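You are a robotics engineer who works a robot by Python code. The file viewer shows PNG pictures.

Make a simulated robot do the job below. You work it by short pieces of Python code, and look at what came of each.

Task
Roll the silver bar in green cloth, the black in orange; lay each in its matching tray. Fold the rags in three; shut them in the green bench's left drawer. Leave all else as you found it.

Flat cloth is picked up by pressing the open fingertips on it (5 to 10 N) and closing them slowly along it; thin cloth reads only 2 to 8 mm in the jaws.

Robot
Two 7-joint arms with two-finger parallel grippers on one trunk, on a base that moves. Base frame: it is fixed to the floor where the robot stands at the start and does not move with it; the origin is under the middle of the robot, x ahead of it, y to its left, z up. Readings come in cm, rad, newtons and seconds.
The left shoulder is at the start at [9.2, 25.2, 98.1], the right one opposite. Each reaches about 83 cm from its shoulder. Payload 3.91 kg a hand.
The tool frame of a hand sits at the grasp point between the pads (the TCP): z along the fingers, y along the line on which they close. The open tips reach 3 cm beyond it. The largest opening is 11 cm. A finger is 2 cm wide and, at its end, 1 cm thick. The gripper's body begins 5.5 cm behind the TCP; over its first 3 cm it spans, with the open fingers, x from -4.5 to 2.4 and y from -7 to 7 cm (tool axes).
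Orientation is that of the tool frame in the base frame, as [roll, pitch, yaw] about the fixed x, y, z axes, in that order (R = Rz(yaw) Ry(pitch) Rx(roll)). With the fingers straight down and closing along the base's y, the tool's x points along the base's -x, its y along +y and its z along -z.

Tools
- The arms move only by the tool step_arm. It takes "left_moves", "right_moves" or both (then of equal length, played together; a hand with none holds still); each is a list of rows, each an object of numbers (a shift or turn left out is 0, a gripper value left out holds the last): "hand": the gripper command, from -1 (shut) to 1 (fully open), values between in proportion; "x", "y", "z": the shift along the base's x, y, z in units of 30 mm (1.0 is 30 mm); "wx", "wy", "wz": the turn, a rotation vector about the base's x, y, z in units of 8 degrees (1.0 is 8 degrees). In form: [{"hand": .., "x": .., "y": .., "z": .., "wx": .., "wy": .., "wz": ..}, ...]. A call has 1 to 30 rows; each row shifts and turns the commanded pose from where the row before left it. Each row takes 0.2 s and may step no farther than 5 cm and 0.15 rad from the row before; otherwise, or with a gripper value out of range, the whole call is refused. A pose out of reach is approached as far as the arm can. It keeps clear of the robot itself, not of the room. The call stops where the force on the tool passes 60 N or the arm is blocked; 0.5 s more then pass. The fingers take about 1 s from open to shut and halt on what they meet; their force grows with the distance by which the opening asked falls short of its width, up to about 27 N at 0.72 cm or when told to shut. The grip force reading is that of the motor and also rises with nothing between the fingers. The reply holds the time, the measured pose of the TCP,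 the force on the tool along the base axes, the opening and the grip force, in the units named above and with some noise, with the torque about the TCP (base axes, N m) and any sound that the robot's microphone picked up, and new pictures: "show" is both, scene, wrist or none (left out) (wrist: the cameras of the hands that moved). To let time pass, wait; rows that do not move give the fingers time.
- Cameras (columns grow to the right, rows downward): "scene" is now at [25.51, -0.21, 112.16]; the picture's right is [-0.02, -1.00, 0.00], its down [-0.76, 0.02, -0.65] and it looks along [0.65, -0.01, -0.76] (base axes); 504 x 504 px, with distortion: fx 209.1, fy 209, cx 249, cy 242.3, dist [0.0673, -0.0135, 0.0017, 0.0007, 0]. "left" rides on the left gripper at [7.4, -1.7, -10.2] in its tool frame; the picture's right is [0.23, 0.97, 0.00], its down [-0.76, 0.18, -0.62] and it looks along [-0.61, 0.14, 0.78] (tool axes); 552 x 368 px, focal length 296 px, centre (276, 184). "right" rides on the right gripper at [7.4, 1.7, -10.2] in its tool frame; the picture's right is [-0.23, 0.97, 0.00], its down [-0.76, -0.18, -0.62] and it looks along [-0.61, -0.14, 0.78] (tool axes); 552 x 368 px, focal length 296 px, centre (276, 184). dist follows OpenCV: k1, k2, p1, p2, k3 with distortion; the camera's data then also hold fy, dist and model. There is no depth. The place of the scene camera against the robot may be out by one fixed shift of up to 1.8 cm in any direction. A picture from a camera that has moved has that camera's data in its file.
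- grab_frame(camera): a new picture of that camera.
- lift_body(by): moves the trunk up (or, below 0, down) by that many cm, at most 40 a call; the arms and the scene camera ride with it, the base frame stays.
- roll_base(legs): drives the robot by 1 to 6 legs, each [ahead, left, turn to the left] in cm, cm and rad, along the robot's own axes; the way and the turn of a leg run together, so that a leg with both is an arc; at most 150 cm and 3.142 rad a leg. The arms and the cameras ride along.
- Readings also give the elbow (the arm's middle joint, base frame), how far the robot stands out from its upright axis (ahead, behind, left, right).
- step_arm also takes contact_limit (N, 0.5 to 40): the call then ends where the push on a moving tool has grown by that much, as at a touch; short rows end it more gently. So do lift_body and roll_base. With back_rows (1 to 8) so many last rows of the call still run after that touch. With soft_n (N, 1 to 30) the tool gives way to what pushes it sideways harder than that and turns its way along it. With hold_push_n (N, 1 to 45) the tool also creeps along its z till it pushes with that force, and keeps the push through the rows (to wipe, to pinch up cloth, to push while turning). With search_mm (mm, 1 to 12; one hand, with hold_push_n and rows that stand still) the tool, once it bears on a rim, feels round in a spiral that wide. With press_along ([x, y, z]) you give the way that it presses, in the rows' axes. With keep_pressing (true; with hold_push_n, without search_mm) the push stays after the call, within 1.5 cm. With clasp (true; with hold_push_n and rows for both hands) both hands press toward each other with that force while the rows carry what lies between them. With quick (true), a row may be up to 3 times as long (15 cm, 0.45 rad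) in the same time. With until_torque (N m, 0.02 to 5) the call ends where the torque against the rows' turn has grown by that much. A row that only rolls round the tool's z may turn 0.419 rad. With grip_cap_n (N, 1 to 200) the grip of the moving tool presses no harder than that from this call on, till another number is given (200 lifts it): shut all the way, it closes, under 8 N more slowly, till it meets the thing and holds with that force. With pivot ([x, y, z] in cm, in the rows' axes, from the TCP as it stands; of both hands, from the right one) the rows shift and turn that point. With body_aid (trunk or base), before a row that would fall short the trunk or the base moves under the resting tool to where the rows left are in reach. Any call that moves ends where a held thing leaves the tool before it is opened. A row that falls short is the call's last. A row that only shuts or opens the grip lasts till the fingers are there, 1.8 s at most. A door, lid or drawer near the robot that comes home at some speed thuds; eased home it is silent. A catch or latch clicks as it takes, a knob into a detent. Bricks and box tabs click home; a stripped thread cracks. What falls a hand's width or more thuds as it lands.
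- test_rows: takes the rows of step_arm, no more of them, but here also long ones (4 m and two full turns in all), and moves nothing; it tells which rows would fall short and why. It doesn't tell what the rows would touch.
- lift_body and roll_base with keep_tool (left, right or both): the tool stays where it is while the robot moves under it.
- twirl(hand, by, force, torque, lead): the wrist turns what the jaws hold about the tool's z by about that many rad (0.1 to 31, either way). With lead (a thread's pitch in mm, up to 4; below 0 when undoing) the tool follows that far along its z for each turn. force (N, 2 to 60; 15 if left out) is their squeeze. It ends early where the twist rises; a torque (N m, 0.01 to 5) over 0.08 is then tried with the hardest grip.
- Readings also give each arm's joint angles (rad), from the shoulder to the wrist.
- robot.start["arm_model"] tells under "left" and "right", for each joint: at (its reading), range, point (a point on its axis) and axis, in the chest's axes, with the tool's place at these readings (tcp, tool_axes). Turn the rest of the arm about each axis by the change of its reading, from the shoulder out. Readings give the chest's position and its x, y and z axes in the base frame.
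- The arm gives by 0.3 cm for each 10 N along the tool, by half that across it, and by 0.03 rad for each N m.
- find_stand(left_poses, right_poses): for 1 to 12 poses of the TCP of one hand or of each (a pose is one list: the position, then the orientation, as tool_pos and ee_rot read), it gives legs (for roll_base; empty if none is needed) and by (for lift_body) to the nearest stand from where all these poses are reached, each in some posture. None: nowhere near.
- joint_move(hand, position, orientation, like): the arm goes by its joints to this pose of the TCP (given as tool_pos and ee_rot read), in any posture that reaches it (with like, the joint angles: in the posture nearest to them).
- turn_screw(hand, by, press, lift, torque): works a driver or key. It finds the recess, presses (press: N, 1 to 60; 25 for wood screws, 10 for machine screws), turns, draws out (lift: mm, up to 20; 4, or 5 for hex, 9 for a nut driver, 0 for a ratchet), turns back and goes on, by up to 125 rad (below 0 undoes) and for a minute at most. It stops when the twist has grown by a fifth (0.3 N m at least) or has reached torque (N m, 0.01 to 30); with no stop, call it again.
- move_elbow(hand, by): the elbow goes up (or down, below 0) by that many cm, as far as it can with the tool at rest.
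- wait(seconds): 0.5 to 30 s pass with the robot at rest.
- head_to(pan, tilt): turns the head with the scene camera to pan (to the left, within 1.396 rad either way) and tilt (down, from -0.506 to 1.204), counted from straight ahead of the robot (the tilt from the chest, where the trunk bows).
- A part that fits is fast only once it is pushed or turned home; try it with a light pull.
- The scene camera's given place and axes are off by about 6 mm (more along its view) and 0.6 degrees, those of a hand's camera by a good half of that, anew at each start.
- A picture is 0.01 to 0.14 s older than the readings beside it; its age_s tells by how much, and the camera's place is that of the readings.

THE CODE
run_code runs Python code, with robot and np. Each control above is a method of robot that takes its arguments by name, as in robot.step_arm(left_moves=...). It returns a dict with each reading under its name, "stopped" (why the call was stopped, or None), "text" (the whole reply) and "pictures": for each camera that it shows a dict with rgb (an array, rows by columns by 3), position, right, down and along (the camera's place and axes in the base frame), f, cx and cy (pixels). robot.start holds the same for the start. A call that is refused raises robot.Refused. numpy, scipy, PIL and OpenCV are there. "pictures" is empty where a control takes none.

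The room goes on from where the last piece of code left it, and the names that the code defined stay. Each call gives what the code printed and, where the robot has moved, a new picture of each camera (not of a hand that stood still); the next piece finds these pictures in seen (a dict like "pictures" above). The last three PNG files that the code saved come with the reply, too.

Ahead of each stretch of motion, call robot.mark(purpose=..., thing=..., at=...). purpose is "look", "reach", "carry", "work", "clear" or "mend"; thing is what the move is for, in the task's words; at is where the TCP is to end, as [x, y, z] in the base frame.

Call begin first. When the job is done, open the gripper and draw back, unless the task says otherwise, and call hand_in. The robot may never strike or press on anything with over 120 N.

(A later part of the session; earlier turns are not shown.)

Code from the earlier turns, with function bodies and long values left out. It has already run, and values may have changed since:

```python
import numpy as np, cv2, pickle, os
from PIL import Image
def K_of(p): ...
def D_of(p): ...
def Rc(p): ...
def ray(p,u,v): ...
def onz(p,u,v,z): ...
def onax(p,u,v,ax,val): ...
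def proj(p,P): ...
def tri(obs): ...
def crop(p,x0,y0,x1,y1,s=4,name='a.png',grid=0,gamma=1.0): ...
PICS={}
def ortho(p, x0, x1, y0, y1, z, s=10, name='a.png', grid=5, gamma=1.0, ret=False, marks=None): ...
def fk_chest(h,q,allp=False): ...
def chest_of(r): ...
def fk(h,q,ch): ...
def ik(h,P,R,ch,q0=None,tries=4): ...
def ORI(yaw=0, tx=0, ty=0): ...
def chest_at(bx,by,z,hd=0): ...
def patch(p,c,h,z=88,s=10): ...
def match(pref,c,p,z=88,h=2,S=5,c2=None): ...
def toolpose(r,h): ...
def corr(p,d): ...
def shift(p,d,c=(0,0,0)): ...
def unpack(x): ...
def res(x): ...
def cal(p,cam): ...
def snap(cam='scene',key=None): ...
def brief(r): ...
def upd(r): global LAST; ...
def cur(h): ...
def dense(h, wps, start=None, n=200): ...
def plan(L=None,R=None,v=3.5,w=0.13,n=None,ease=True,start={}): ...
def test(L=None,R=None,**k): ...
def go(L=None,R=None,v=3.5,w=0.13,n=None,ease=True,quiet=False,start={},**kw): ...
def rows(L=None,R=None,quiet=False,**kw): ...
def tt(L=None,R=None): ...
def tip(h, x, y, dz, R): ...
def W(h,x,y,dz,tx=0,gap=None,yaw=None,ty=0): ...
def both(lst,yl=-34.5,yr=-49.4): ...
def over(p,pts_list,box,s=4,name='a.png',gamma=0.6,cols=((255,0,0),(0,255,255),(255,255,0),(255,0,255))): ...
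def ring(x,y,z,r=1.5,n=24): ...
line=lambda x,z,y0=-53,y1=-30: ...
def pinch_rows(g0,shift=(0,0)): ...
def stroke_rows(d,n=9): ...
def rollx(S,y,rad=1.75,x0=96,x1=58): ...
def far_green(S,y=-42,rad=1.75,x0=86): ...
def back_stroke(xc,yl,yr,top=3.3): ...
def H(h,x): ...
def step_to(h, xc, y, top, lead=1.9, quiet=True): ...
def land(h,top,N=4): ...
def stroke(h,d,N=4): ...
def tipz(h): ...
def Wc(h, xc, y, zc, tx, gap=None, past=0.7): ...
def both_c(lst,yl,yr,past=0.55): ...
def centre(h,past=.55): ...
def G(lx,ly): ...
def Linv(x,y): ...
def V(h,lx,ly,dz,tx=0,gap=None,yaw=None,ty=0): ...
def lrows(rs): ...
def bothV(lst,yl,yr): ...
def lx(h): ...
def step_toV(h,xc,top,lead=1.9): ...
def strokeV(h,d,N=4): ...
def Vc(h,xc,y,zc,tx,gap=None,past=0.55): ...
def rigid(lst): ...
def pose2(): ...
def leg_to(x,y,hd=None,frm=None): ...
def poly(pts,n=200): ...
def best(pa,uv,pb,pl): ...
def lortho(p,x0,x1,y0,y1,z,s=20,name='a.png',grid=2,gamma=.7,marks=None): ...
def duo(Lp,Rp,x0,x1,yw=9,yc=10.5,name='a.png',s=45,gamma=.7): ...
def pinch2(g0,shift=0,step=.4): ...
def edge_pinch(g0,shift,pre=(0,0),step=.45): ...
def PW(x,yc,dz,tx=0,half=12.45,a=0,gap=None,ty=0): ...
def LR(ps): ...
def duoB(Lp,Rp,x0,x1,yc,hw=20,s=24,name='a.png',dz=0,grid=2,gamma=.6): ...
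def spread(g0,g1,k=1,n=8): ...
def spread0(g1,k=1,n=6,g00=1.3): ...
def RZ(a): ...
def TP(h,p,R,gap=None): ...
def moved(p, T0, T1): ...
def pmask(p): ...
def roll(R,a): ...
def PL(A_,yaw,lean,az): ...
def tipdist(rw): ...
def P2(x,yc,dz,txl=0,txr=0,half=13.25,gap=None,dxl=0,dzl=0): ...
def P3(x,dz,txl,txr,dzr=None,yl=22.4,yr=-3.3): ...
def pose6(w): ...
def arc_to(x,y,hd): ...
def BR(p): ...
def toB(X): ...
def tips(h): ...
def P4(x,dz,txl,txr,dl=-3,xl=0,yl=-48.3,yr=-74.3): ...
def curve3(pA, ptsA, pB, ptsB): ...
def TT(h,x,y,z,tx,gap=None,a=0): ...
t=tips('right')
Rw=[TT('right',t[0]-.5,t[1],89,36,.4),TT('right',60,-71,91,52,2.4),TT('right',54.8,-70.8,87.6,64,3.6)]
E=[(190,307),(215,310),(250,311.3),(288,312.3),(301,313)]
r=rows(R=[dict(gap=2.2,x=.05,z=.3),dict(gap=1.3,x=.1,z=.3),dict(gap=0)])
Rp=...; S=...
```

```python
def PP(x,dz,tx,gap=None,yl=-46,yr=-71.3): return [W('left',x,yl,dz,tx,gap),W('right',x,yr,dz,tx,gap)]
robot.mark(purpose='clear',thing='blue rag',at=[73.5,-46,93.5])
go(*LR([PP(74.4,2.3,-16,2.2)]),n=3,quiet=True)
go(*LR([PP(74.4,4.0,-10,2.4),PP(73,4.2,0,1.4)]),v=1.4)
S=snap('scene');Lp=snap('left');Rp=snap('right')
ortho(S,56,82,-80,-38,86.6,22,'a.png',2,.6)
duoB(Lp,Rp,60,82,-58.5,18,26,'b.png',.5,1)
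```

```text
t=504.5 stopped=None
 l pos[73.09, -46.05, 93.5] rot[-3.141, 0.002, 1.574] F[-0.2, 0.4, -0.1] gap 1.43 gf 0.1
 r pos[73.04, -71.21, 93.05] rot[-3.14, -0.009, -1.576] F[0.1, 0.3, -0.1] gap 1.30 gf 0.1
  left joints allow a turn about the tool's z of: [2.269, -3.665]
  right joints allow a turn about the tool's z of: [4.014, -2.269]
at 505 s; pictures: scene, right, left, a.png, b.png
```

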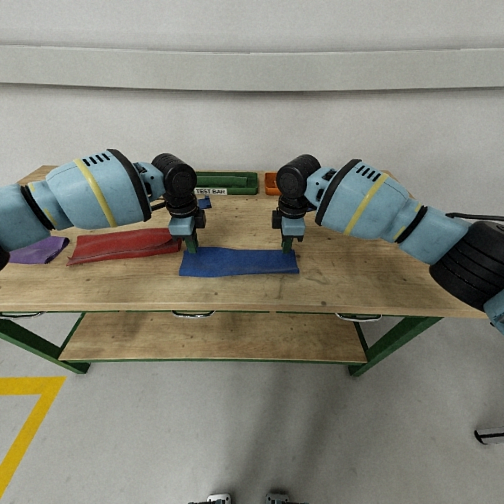

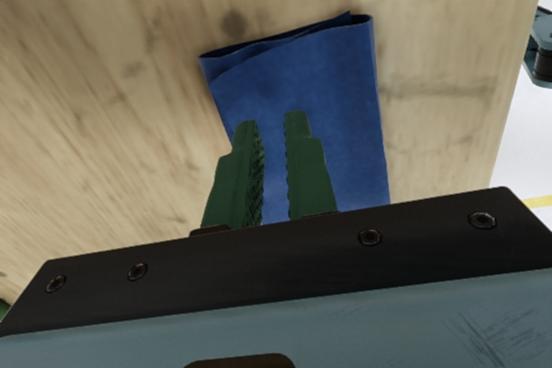

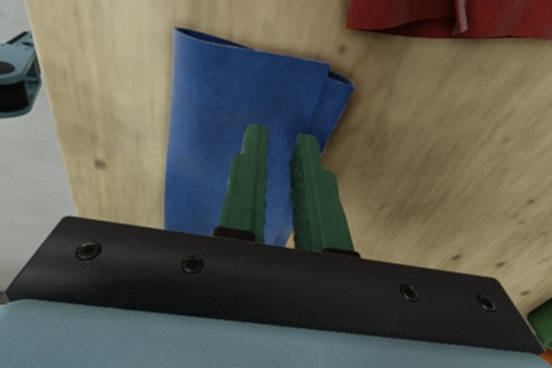

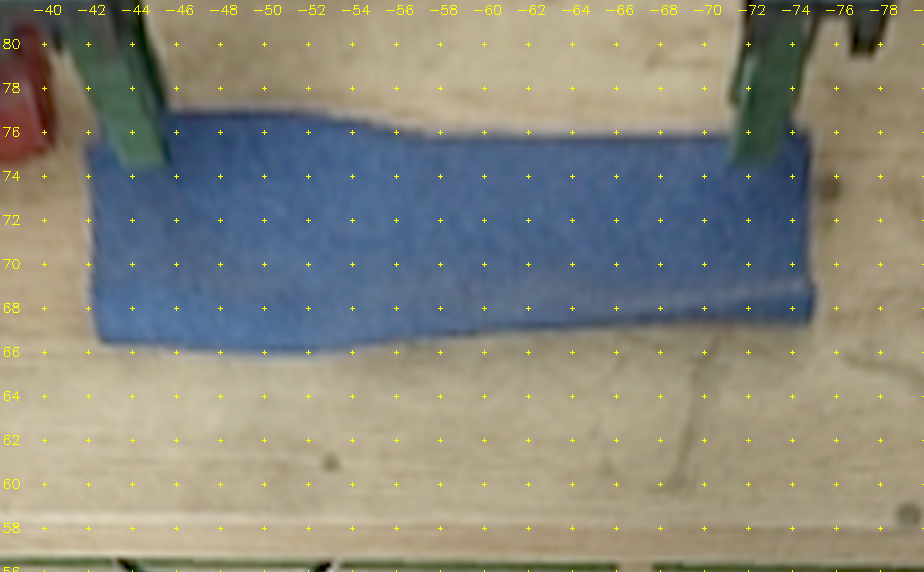

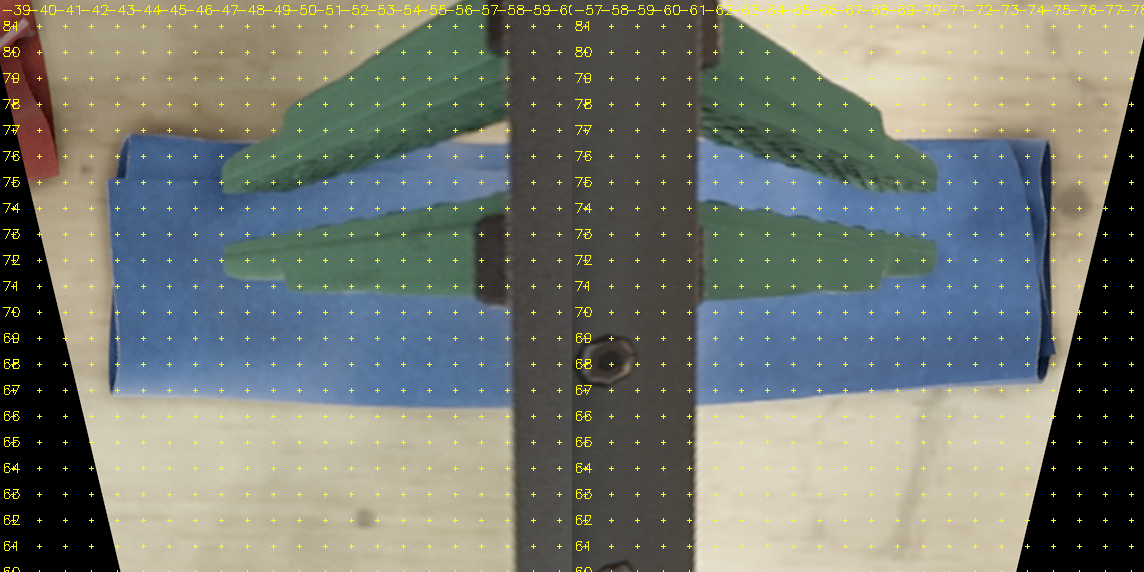

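```python
path=[PP(72.3,2.6,2,.5,-48,-69.3),PP(72,1.2,3,0,-48.8,-68.5)]
def slide_rows(dx,dy=0,n=9):
    wt=np.ones(n);wt[0]=wt[-1]=.35;wt[1]=wt[-2]=.8;wt/=wt.sum()
    return [{},{},{}]+[dict(x=dx*w_,y=dy*w_) for w_ in wt]+[{}]
if 'every row' in tt(*LR(path+[PP(61,.3,3,0,-48.8,-68.5)])):
    robot.mark(purpose='work',thing='blue rag: slide it to the bench edge',at=[61,-48.8,89.6])
    go(*LR(path),v=1.8,quiet=True)
    rows(L=slide_rows(-10.7),R=slide_rows(-11.1),hold_push_n=3)
    Lp=snap('left');Rp=snap('right')
    duoB(Lp,Rp,50,72,-58.5,18,26,'b.png',.3,1)
```

```text
5 rows: every row is in reach
t=508.5 stopped=None
 l pos[61.17, -48.79, 89.54] rot[3.083, -0.005, 1.569] F[1.4, -0.3, 3.9] gap 0.00 gf 20.5
 r pos[60.76, -68.55, 89.06] rot[-3.087, 0.009, -1.565] F[1.6, 0.4, 4.6] gap 0.00 gf 20.9
  left joints allow a turn about the tool's z of: [2.618, -3.491]
  right joints allow a turn about the tool's z of: [3.491, -2.793]
at 509 s; pictures: scene, right, left, b.png
```

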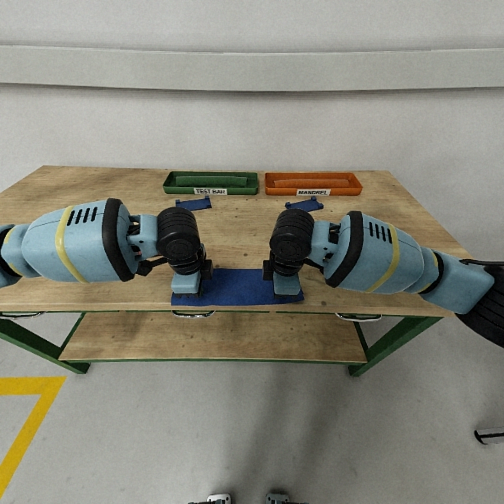

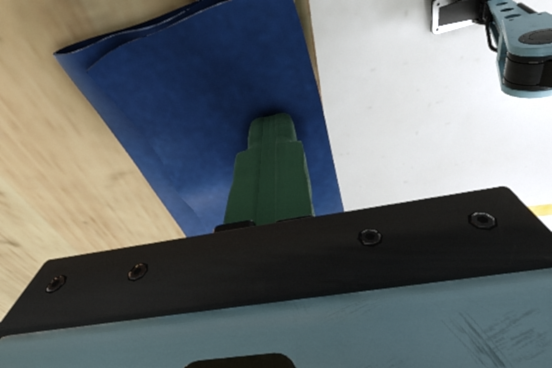

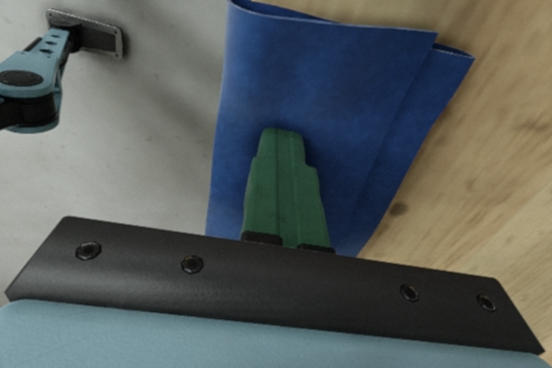

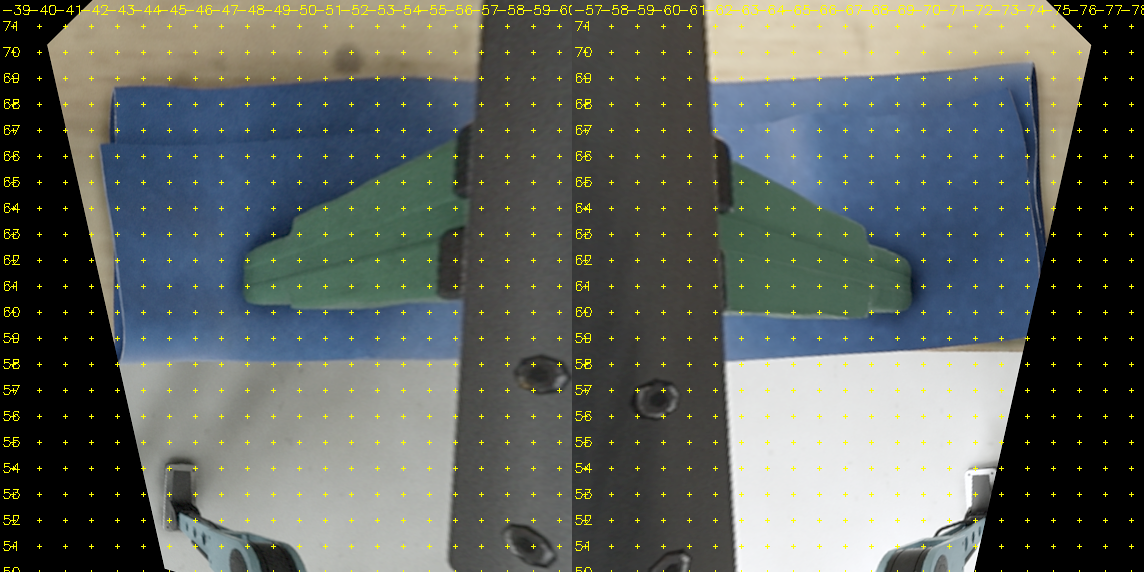

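```python
go(*LR([PP(61.6,1.3,3,0,-48.8,-68.5),PP(63.6,1.3,3,0,-48.8,-68.5),PP(64,.45,3,0,-48.8,-68.5)]),v=1.3,quiet=True)
rows(L=slide_rows(-2.5,n=4),R=slide_rows(-2.9,n=4),hold_push_n=3)
Lp=snap('left');Rp=snap('right')
duoB(Lp,Rp,50,72,-58.5,18,26,'b.png',.3,1)
```

```text
t=511.7 stopped=None
 l pos[61.31, -48.8, 89.52] rot[3.089, 0.004, 1.569] F[1.5, 0.2, 4.5] gap 0.00 gf 20.3
 r pos[61.04, -68.51, 89.1] rot[-3.094, -0.002, -1.574] F[1.7, 0.5, 4.2] gap 0.00 gf 20.7
  left joints allow a turn about the tool's z of: [2.618, -3.491]
  right joints allow a turn about the tool's z of: [3.491, -2.793]
at 512 s; pictures: scene, b.png
```

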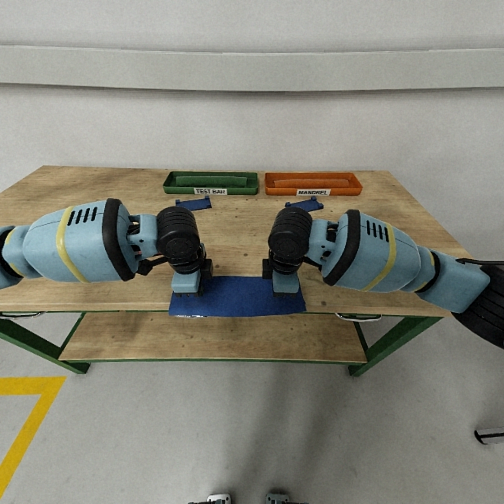

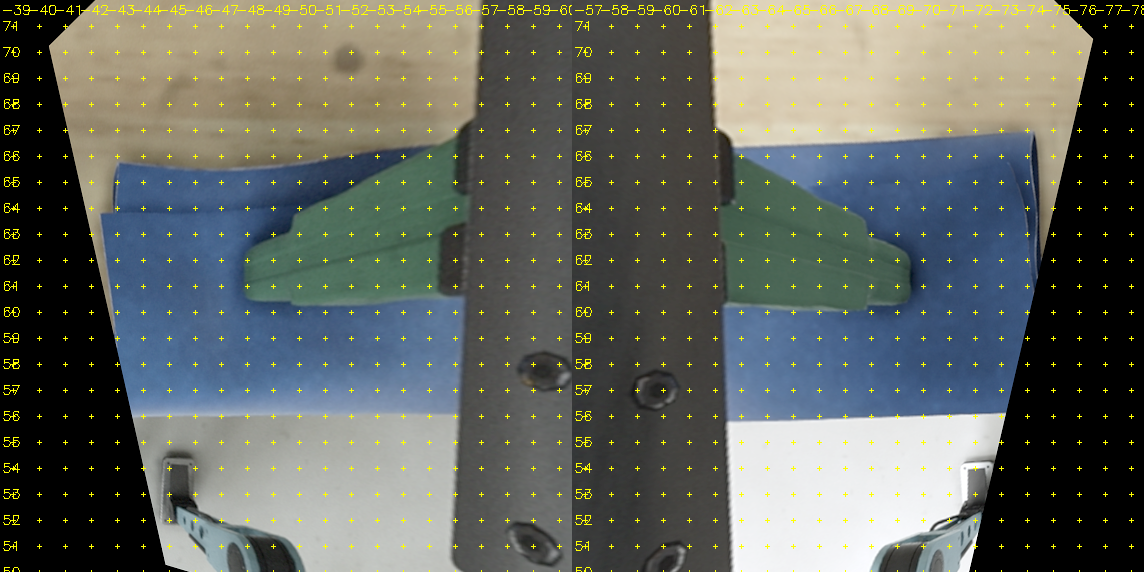

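```python
Lw=[W('left',61.3,-48.8,2.5,3,0),W('left',62,-45,8,30,1.5),W('left',63,-40,9,62,3)];Rw=[W('right',61,-68.5,2.5,3,0),W('right',60.5,-70,7,20,1.5),W('right',60,-73,9,40,3)]
if 'every row' in tt(Lw,Rw):
    robot.mark(purpose='reach',thing="green bench's left drawer",at=[57.5,1,78.5])
    go(Lw,Rw,v=3,w=.14,quiet=True)
    r=upd(robot.roll_base(legs=[arc_to(-7,-22,0)]));brief(r);print(pose2())
    S=snap('scene','s_d0');Lp=snap('left','l_d0')
    crop(S,90,200,290,320,6,'a.png',10,.6)
```

```text
8 rows: every row is in reach
t=518.6 stopped=None
 l pos[39.41, -1.71, 96.55] rot[2.063, 0.0, 1.56] F[0.2, -0.1, -0.1] gap 2.81 gf 0.0
 r pos[36.58, -34.66, 96.95] rot[-2.445, -0.002, -1.585] F[0.2, 0.5, -0.3] gap 3.10 gf 0.1
[ -6.9  -22.14  -0.01]
at 519 s; pictures: scene, right, left, a.png
```

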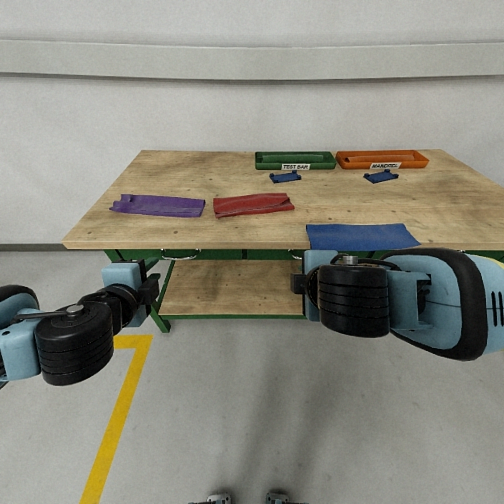

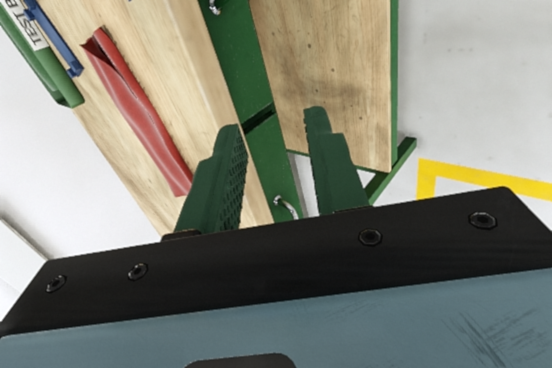

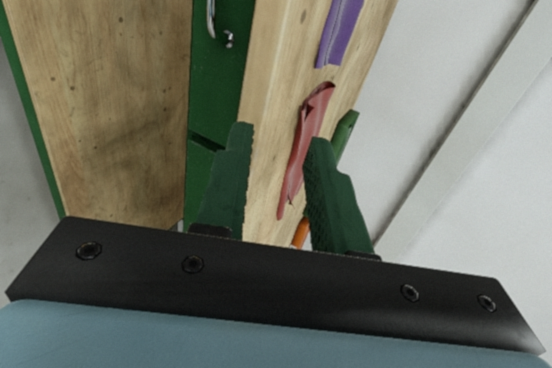

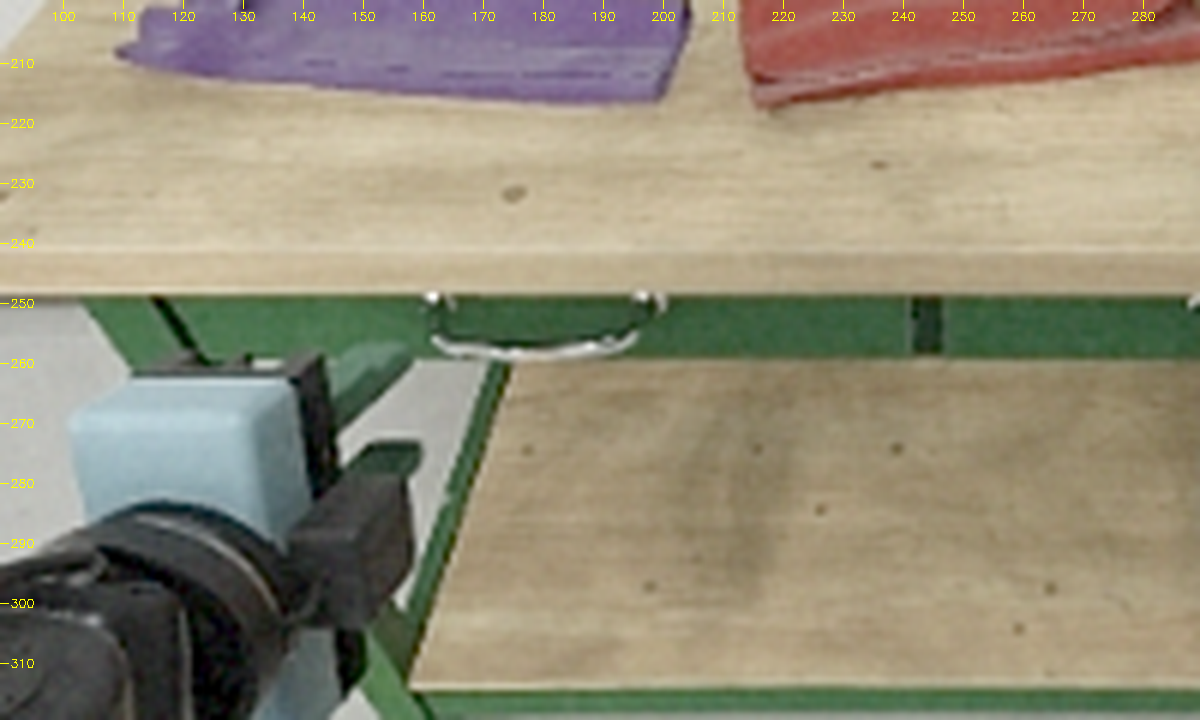

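```python
Rp=snap('right')
Image.fromarray(np.hstack([np.array(Image.fromarray(Lp['rgb'][0:160,170:270]).resize((600,960),Image.LANCZOS)),np.array(Image.fromarray(Rp['rgb'][90:250,225:325]).resize((600,960),Image.LANCZOS))])).point(lambda v:int(255*(v/255)**.7)).save('b.png')
print('post',tri([(S,198.3,250),(Lp,228,39),(Rp,278,200)]))
bar=[(162,256.5),(168,258),(178,258.7),(188,257.8),(195,255.8)]
def curveL(pA,ptsA,pB,ptsB,t0=15,t1=70):
    A=np.array(ptsA,float);o=[]
    for u,v in ptsB:
        t=np.arange(t0,t1,.02);X=np.array(pB['position'])+t[:,None]*ray(pB,u,v);uv=proj(pA,X)
        e=np.abs(np.interp(uv[:,0],A[:,0],A[:,1])-uv[:,1]);o.append(X[e.argmin()].round(2))
    return np.array(o)
print(curveL(S,bar,Lp,[(210.5,2),(210,15),(211,27)]))
print('front bottom',curveL(S,[(120,259),(240,259.3)],Lp,[(192,10),(189,100)]))
print('gap',tri([(S,241,259),(Lp,188,129)]),tri([(S,247,259),(Lp,188,139)]))
print([onax(S,u,v,0,62.3).round(1) for u,v in((123,259),(117,249),(241,259),(241,249))])
```

```text
post (array([63.63, -4.72, 76.45]), [array([-0.7,  0.3]), array([-4.6,  0.6]), array([-3.3,  0.5])])
[[58.73 -0.13 77.74]
 [58.98 -1.39 77.62]
 [58.63 -2.41 78.13]]
front bottom [[ 64.04  -2.88  70.93]
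 [ 63.02 -14.63  71.96]]
gap (array([ 63.94, -20.38,  71.12]), [array([-0.1, -0.3]), array([-0.7,  0.2])]) (array([ 64.33, -22.67,  70.78]), [array([-0.2, -0.5]), array([-1.2,  0.3])])
[array([62.3, 22.2, 73.5]), array([62.3, 22. , 78.9]), array([ 62.3, -20.5,  72.9]), array([ 62.3, -20.6,  78.4])]
at 519 s; pictures: b.png
```

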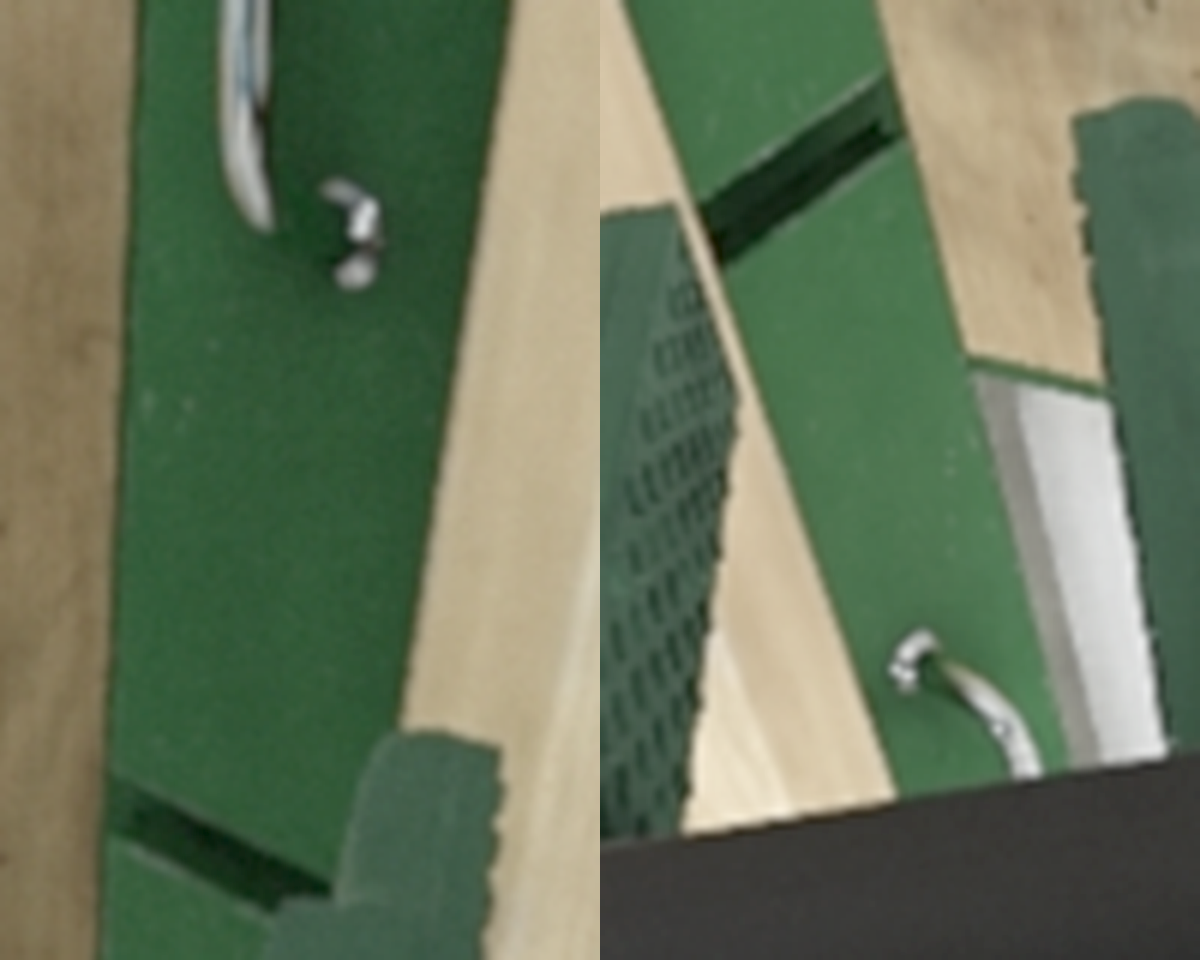

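```python
Lw=[TT('left',46,0,83,76,3.6),TT('left',54,1.2,77,85,4.0)]
tt(Lw+[TT('left',62,1.2,76.4,85),TT('left',32,1.2,76.4,85)])
if 'every row' in tt(Lw):
    go(Lw,v=3)
    S=snap('scene');Lp=snap('left','l_d1')
    crop(Lp,150,0,400,240,4,'a.png',10,.7);crop(S,120,220,260,300,7,'b.png',10,.6);print(Lp['position'])
```

```text
16 rows: every row is in reach
6 rows: every row is in reach
t=521.2 stopped=None
 l pos[51.02, 1.15, 77.31] rot[1.656, -0.002, 1.569] F[0.0, 0.1, 0.0] gap 4.02 gf 0.1
 r pos[36.57, -34.67, 96.96] rot[-2.444, -0.002, -1.583] F[0.2, 0.4, -0.4] gap 3.10 gf 0.1
  left joints allow a turn about the tool's z of: [4.014, -2.443]
[40.87  8.68 76.42]
at 521 s; pictures: scene, left, a.png, b.png
```

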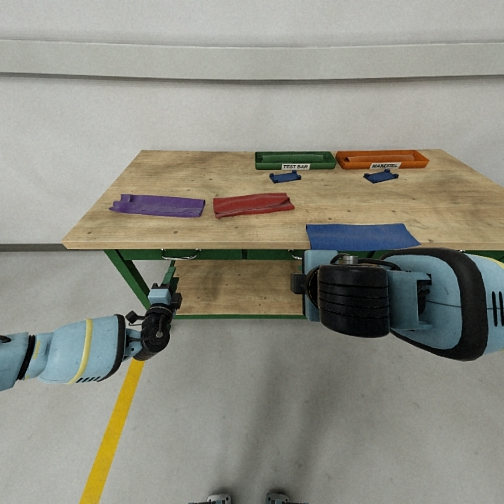

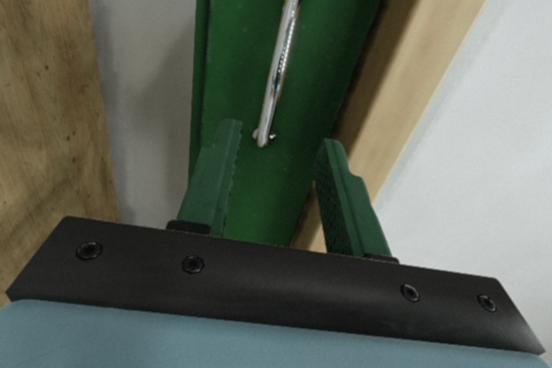

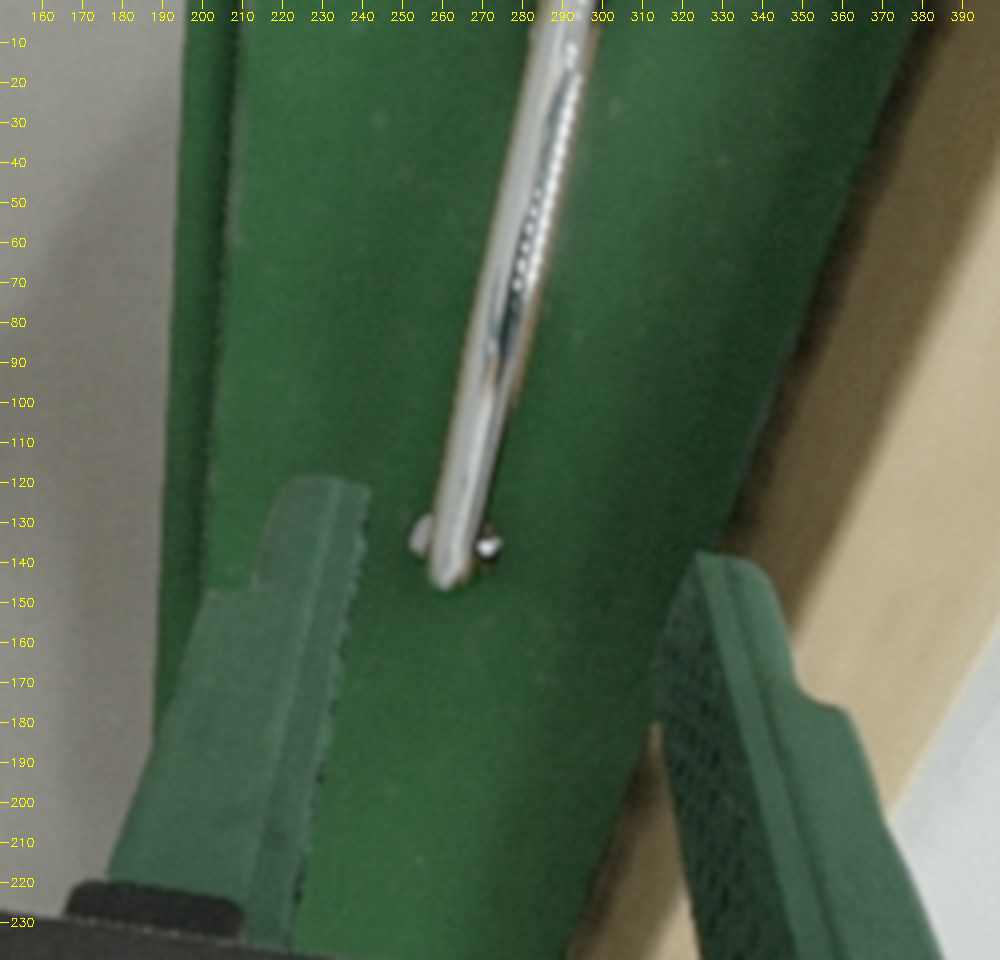

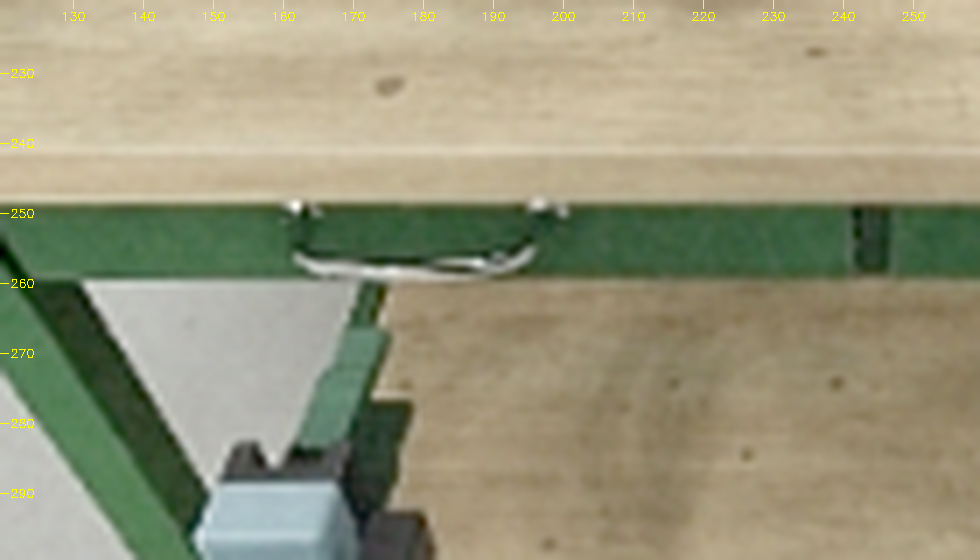

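```python
bar=[(163,256),(168,257.5),(178,258),(188,257.2),(195,255.3)]
print(curveL(S,bar,Lp,[(290,5),(283,40),(276.5,70),(270,98),(264,125)],10,40))
print('post',tri([(PICS['l_d0'],228,39),(Lp,263.5,135)]))
print([onax(Lp,u,v,0,64).round(1) for u,v in((208,20),(203,100),(376,20),(340,110),(195,20))])
```

```text
[[61.05  6.35 76.09]
 [60.5   4.54 76.15]
 [60.35  2.76 76.17]
 [60.33  0.85 76.16]
 [60.53 -1.33 76.17]]
post (array([65.08, -4.76, 76.23]), [array([ 0.6, -0.7]), array([-0.7,  1.1])])
[array([64. ,  3.8, 70.7]), array([64. , -2.2, 70.8]), array([64. ,  6.5, 81.9]), array([64. , -0.1, 81.9]), array([64. ,  3.6, 69.7])]
at 521 s; pictures: none, as the robot has not moved
```

```python
robot.mark(purpose='reach',thing="left drawer's handle",at=[59.4,1.3,76.4])
go([TT('left',58.5,1.3,76.4,87,3.6),TT('left',62.3,1.3,76.15,88,3.4)],v=2.2,quiet=True)
r=rows(L=[dict(gap=0)])
robot.mark(purpose='work',thing="green bench's left drawer: pull it open",at=[31,1.3,76.3])
r=rows(L=[dict(x=-.5),dict(x=-.5),dict(x=-.5),dict(x=-.5)],contact_limit=30,soft_n=6)
```

```text
t=524.0 stopped=None
 l pos[59.3, 1.35, 76.17] rot[1.606, 0.0, 1.576] F[0.2, 0.7, -0.1] gap 1.11 gf 27.1
 r pos[36.61, -34.66, 96.94] rot[-2.445, -0.002, -1.585] F[0.3, 0.3, -0.4] gap 3.10 gf 0.1
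  left joints allow a turn about the tool's z of: [4.189, -2.094]
t=525.3 stopped=None
 l pos[57.49, 1.37, 76.16] rot[1.609, 0.002, 1.576] F[3.9, 1.7, 0.2] gap 1.11 gf 27.4
 r pos[36.62, -34.64, 96.93] rot[-2.445, -0.002, -1.583] F[0.0, 0.5, -0.3] gap 3.10 gf 0.1
  left joints allow a turn about the tool's z of: [4.189, -2.269]
at 525 s; pictures: scene, left
```

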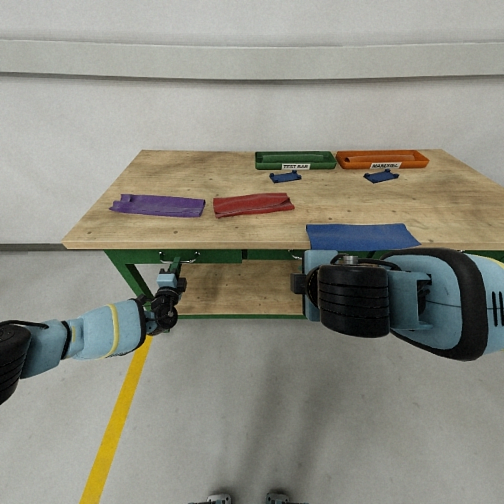

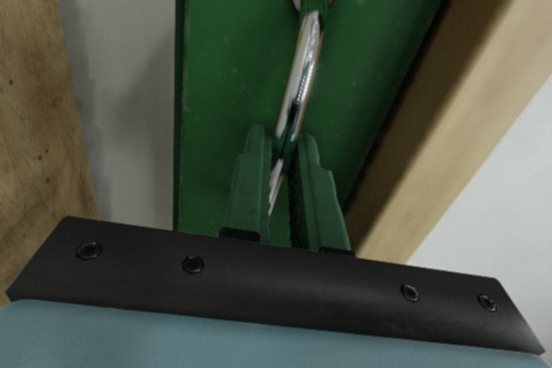

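```python
import inspect
p=snap('scene','s_d0');crop(p,0,0,504,504,2,'a.png')
p=snap('left','l_d0');crop(p,0,0,552,368,2,'b.png')
p=snap('right','r_d0');crop(p,0,0,552,368,2,'c.png')
```

```text
at 525 s; pictures: a.png, b.png, c.png
```

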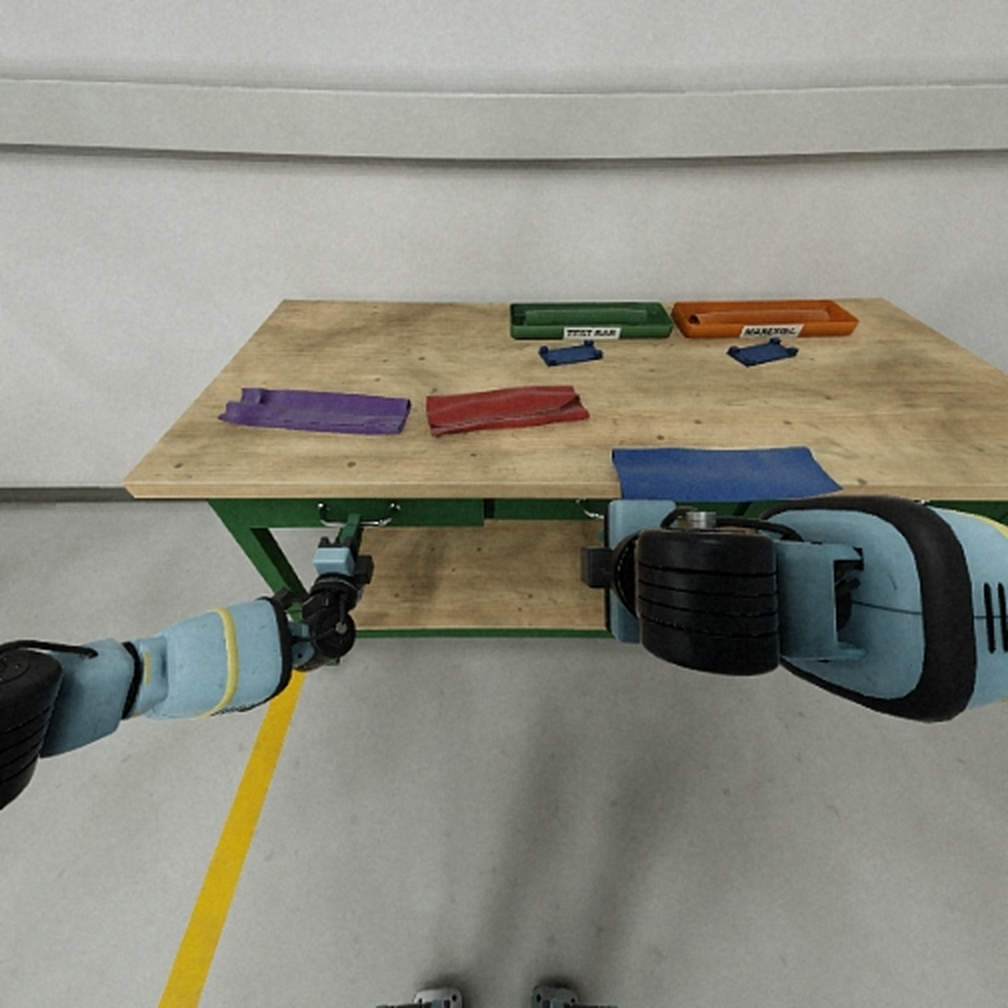

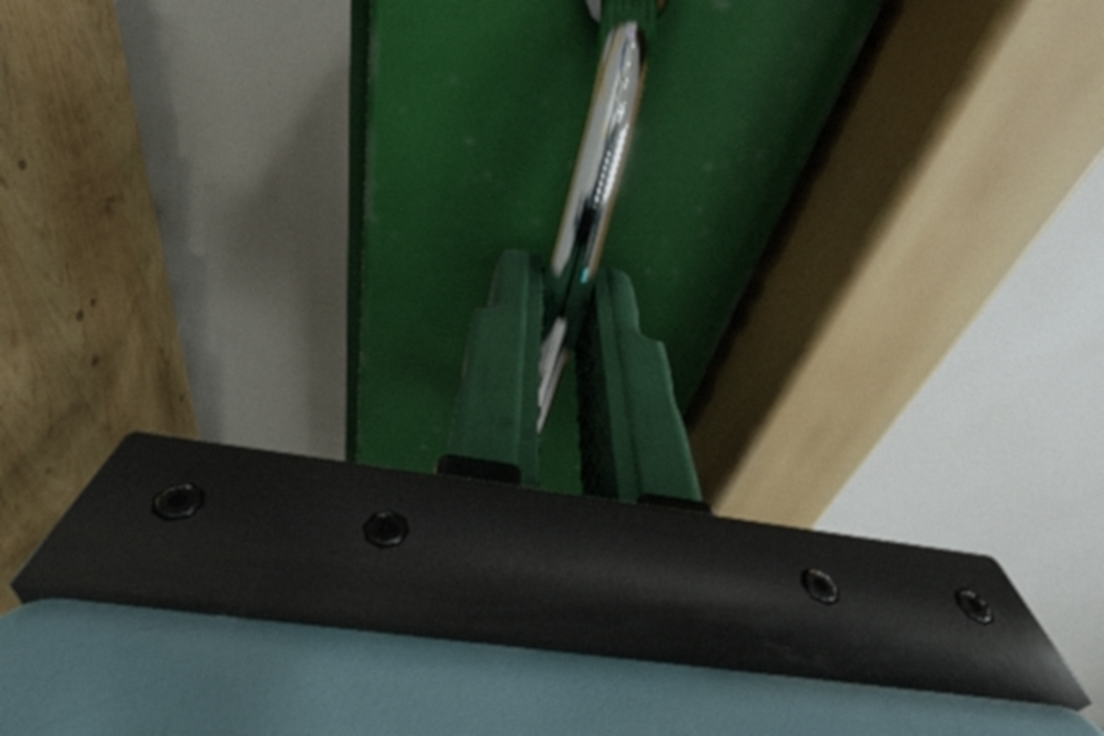

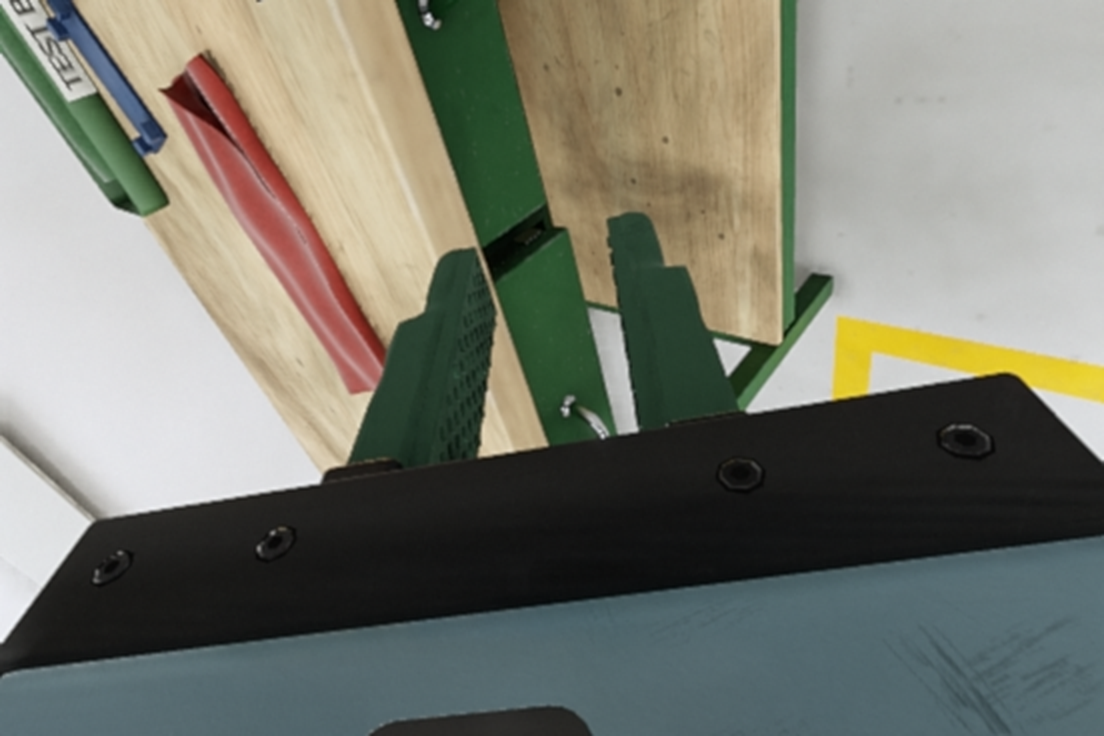

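```python
robot.mark(purpose='work',thing="green bench's left drawer: pull it open",at=[32,1.3,76.2])
st=[0.6,1.2,1.8,2.2,2.4,2.4,2.4,2.4,2.2,1.8,1.4,1.0]
print(sum(st))
r=rows(L=[dict(x=-s) for s in st],soft_n=6)
if not r['stopped']:
    r=rows(L=[dict(x=-0.5) for s in range(8)],contact_limit=10)
p=snap('scene','s_d1');crop(p,0,0,504,504,2,'a.png')
```

```text
21.8
t=528.1 stopped=None
 l pos[35.61, 1.67, 76.14] rot[1.615, 0.0, 1.581] F[2.6, 6.9, -1.9] gap 1.11 gf 26.8
 r pos[36.6, -34.59, 96.92] rot[-2.445, -0.004, -1.585] F[0.0, 0.6, -0.2] gap 3.10 gf 0.1
  left joints allow a turn about the tool's z of: [3.84, -2.443]
t=530.2 stopped=None
 l pos[31.71, 1.72, 76.13] rot[1.613, 0.0, 1.583] F[4.1, 6.8, -2.8] gap 1.11 gf 27.0
 r pos[36.61, -34.6, 96.92] rot[-2.445, -0.004, -1.585] F[0.1, 0.6, -0.3] gap 3.10 gf 0.1
  left joints allow a turn about the tool's z of: [3.84, -2.443]
at 530 s; pictures: scene, left, a.png
```

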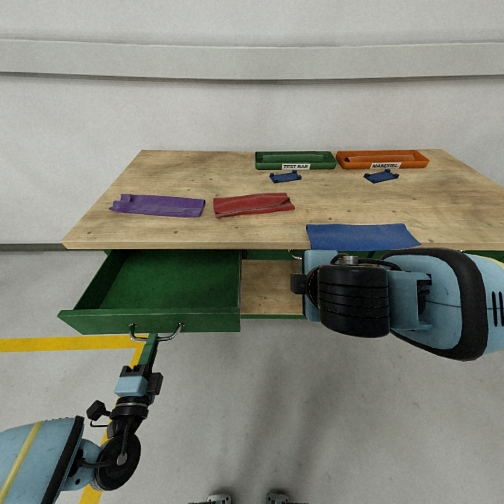

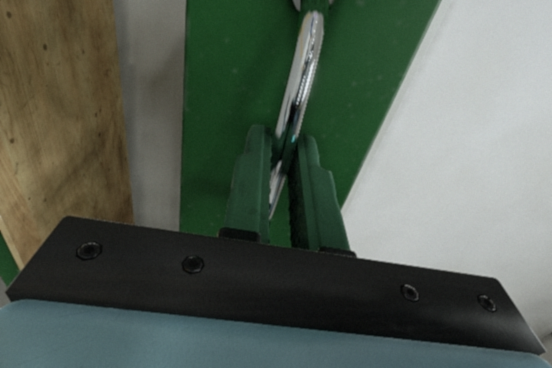

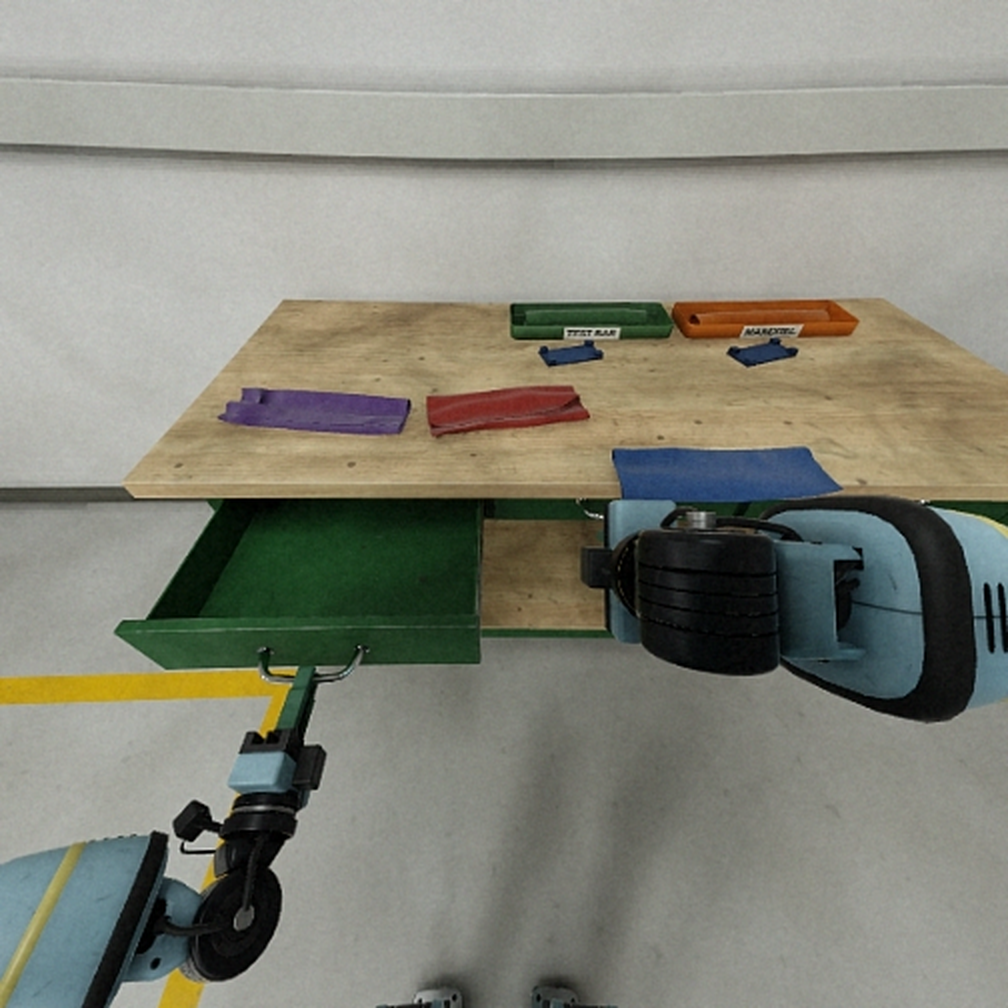

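```python
p=PICS['s_d1'];crop(p,40,230,260,350,5,'a.png',grid=10,gamma=0.6)
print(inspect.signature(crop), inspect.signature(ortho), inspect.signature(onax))
ortho(p,30,70,-28,30,82,14,'b.png',grid=5,gamma=0.6)
ortho(p,35,75,-28,30,71.8,14,'c.png',grid=5,gamma=0.6)
```

```text
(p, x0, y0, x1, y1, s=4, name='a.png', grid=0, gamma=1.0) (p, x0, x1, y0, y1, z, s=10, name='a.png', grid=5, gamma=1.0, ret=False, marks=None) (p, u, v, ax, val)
at 530 s; pictures: a.png, b.png, c.png
```

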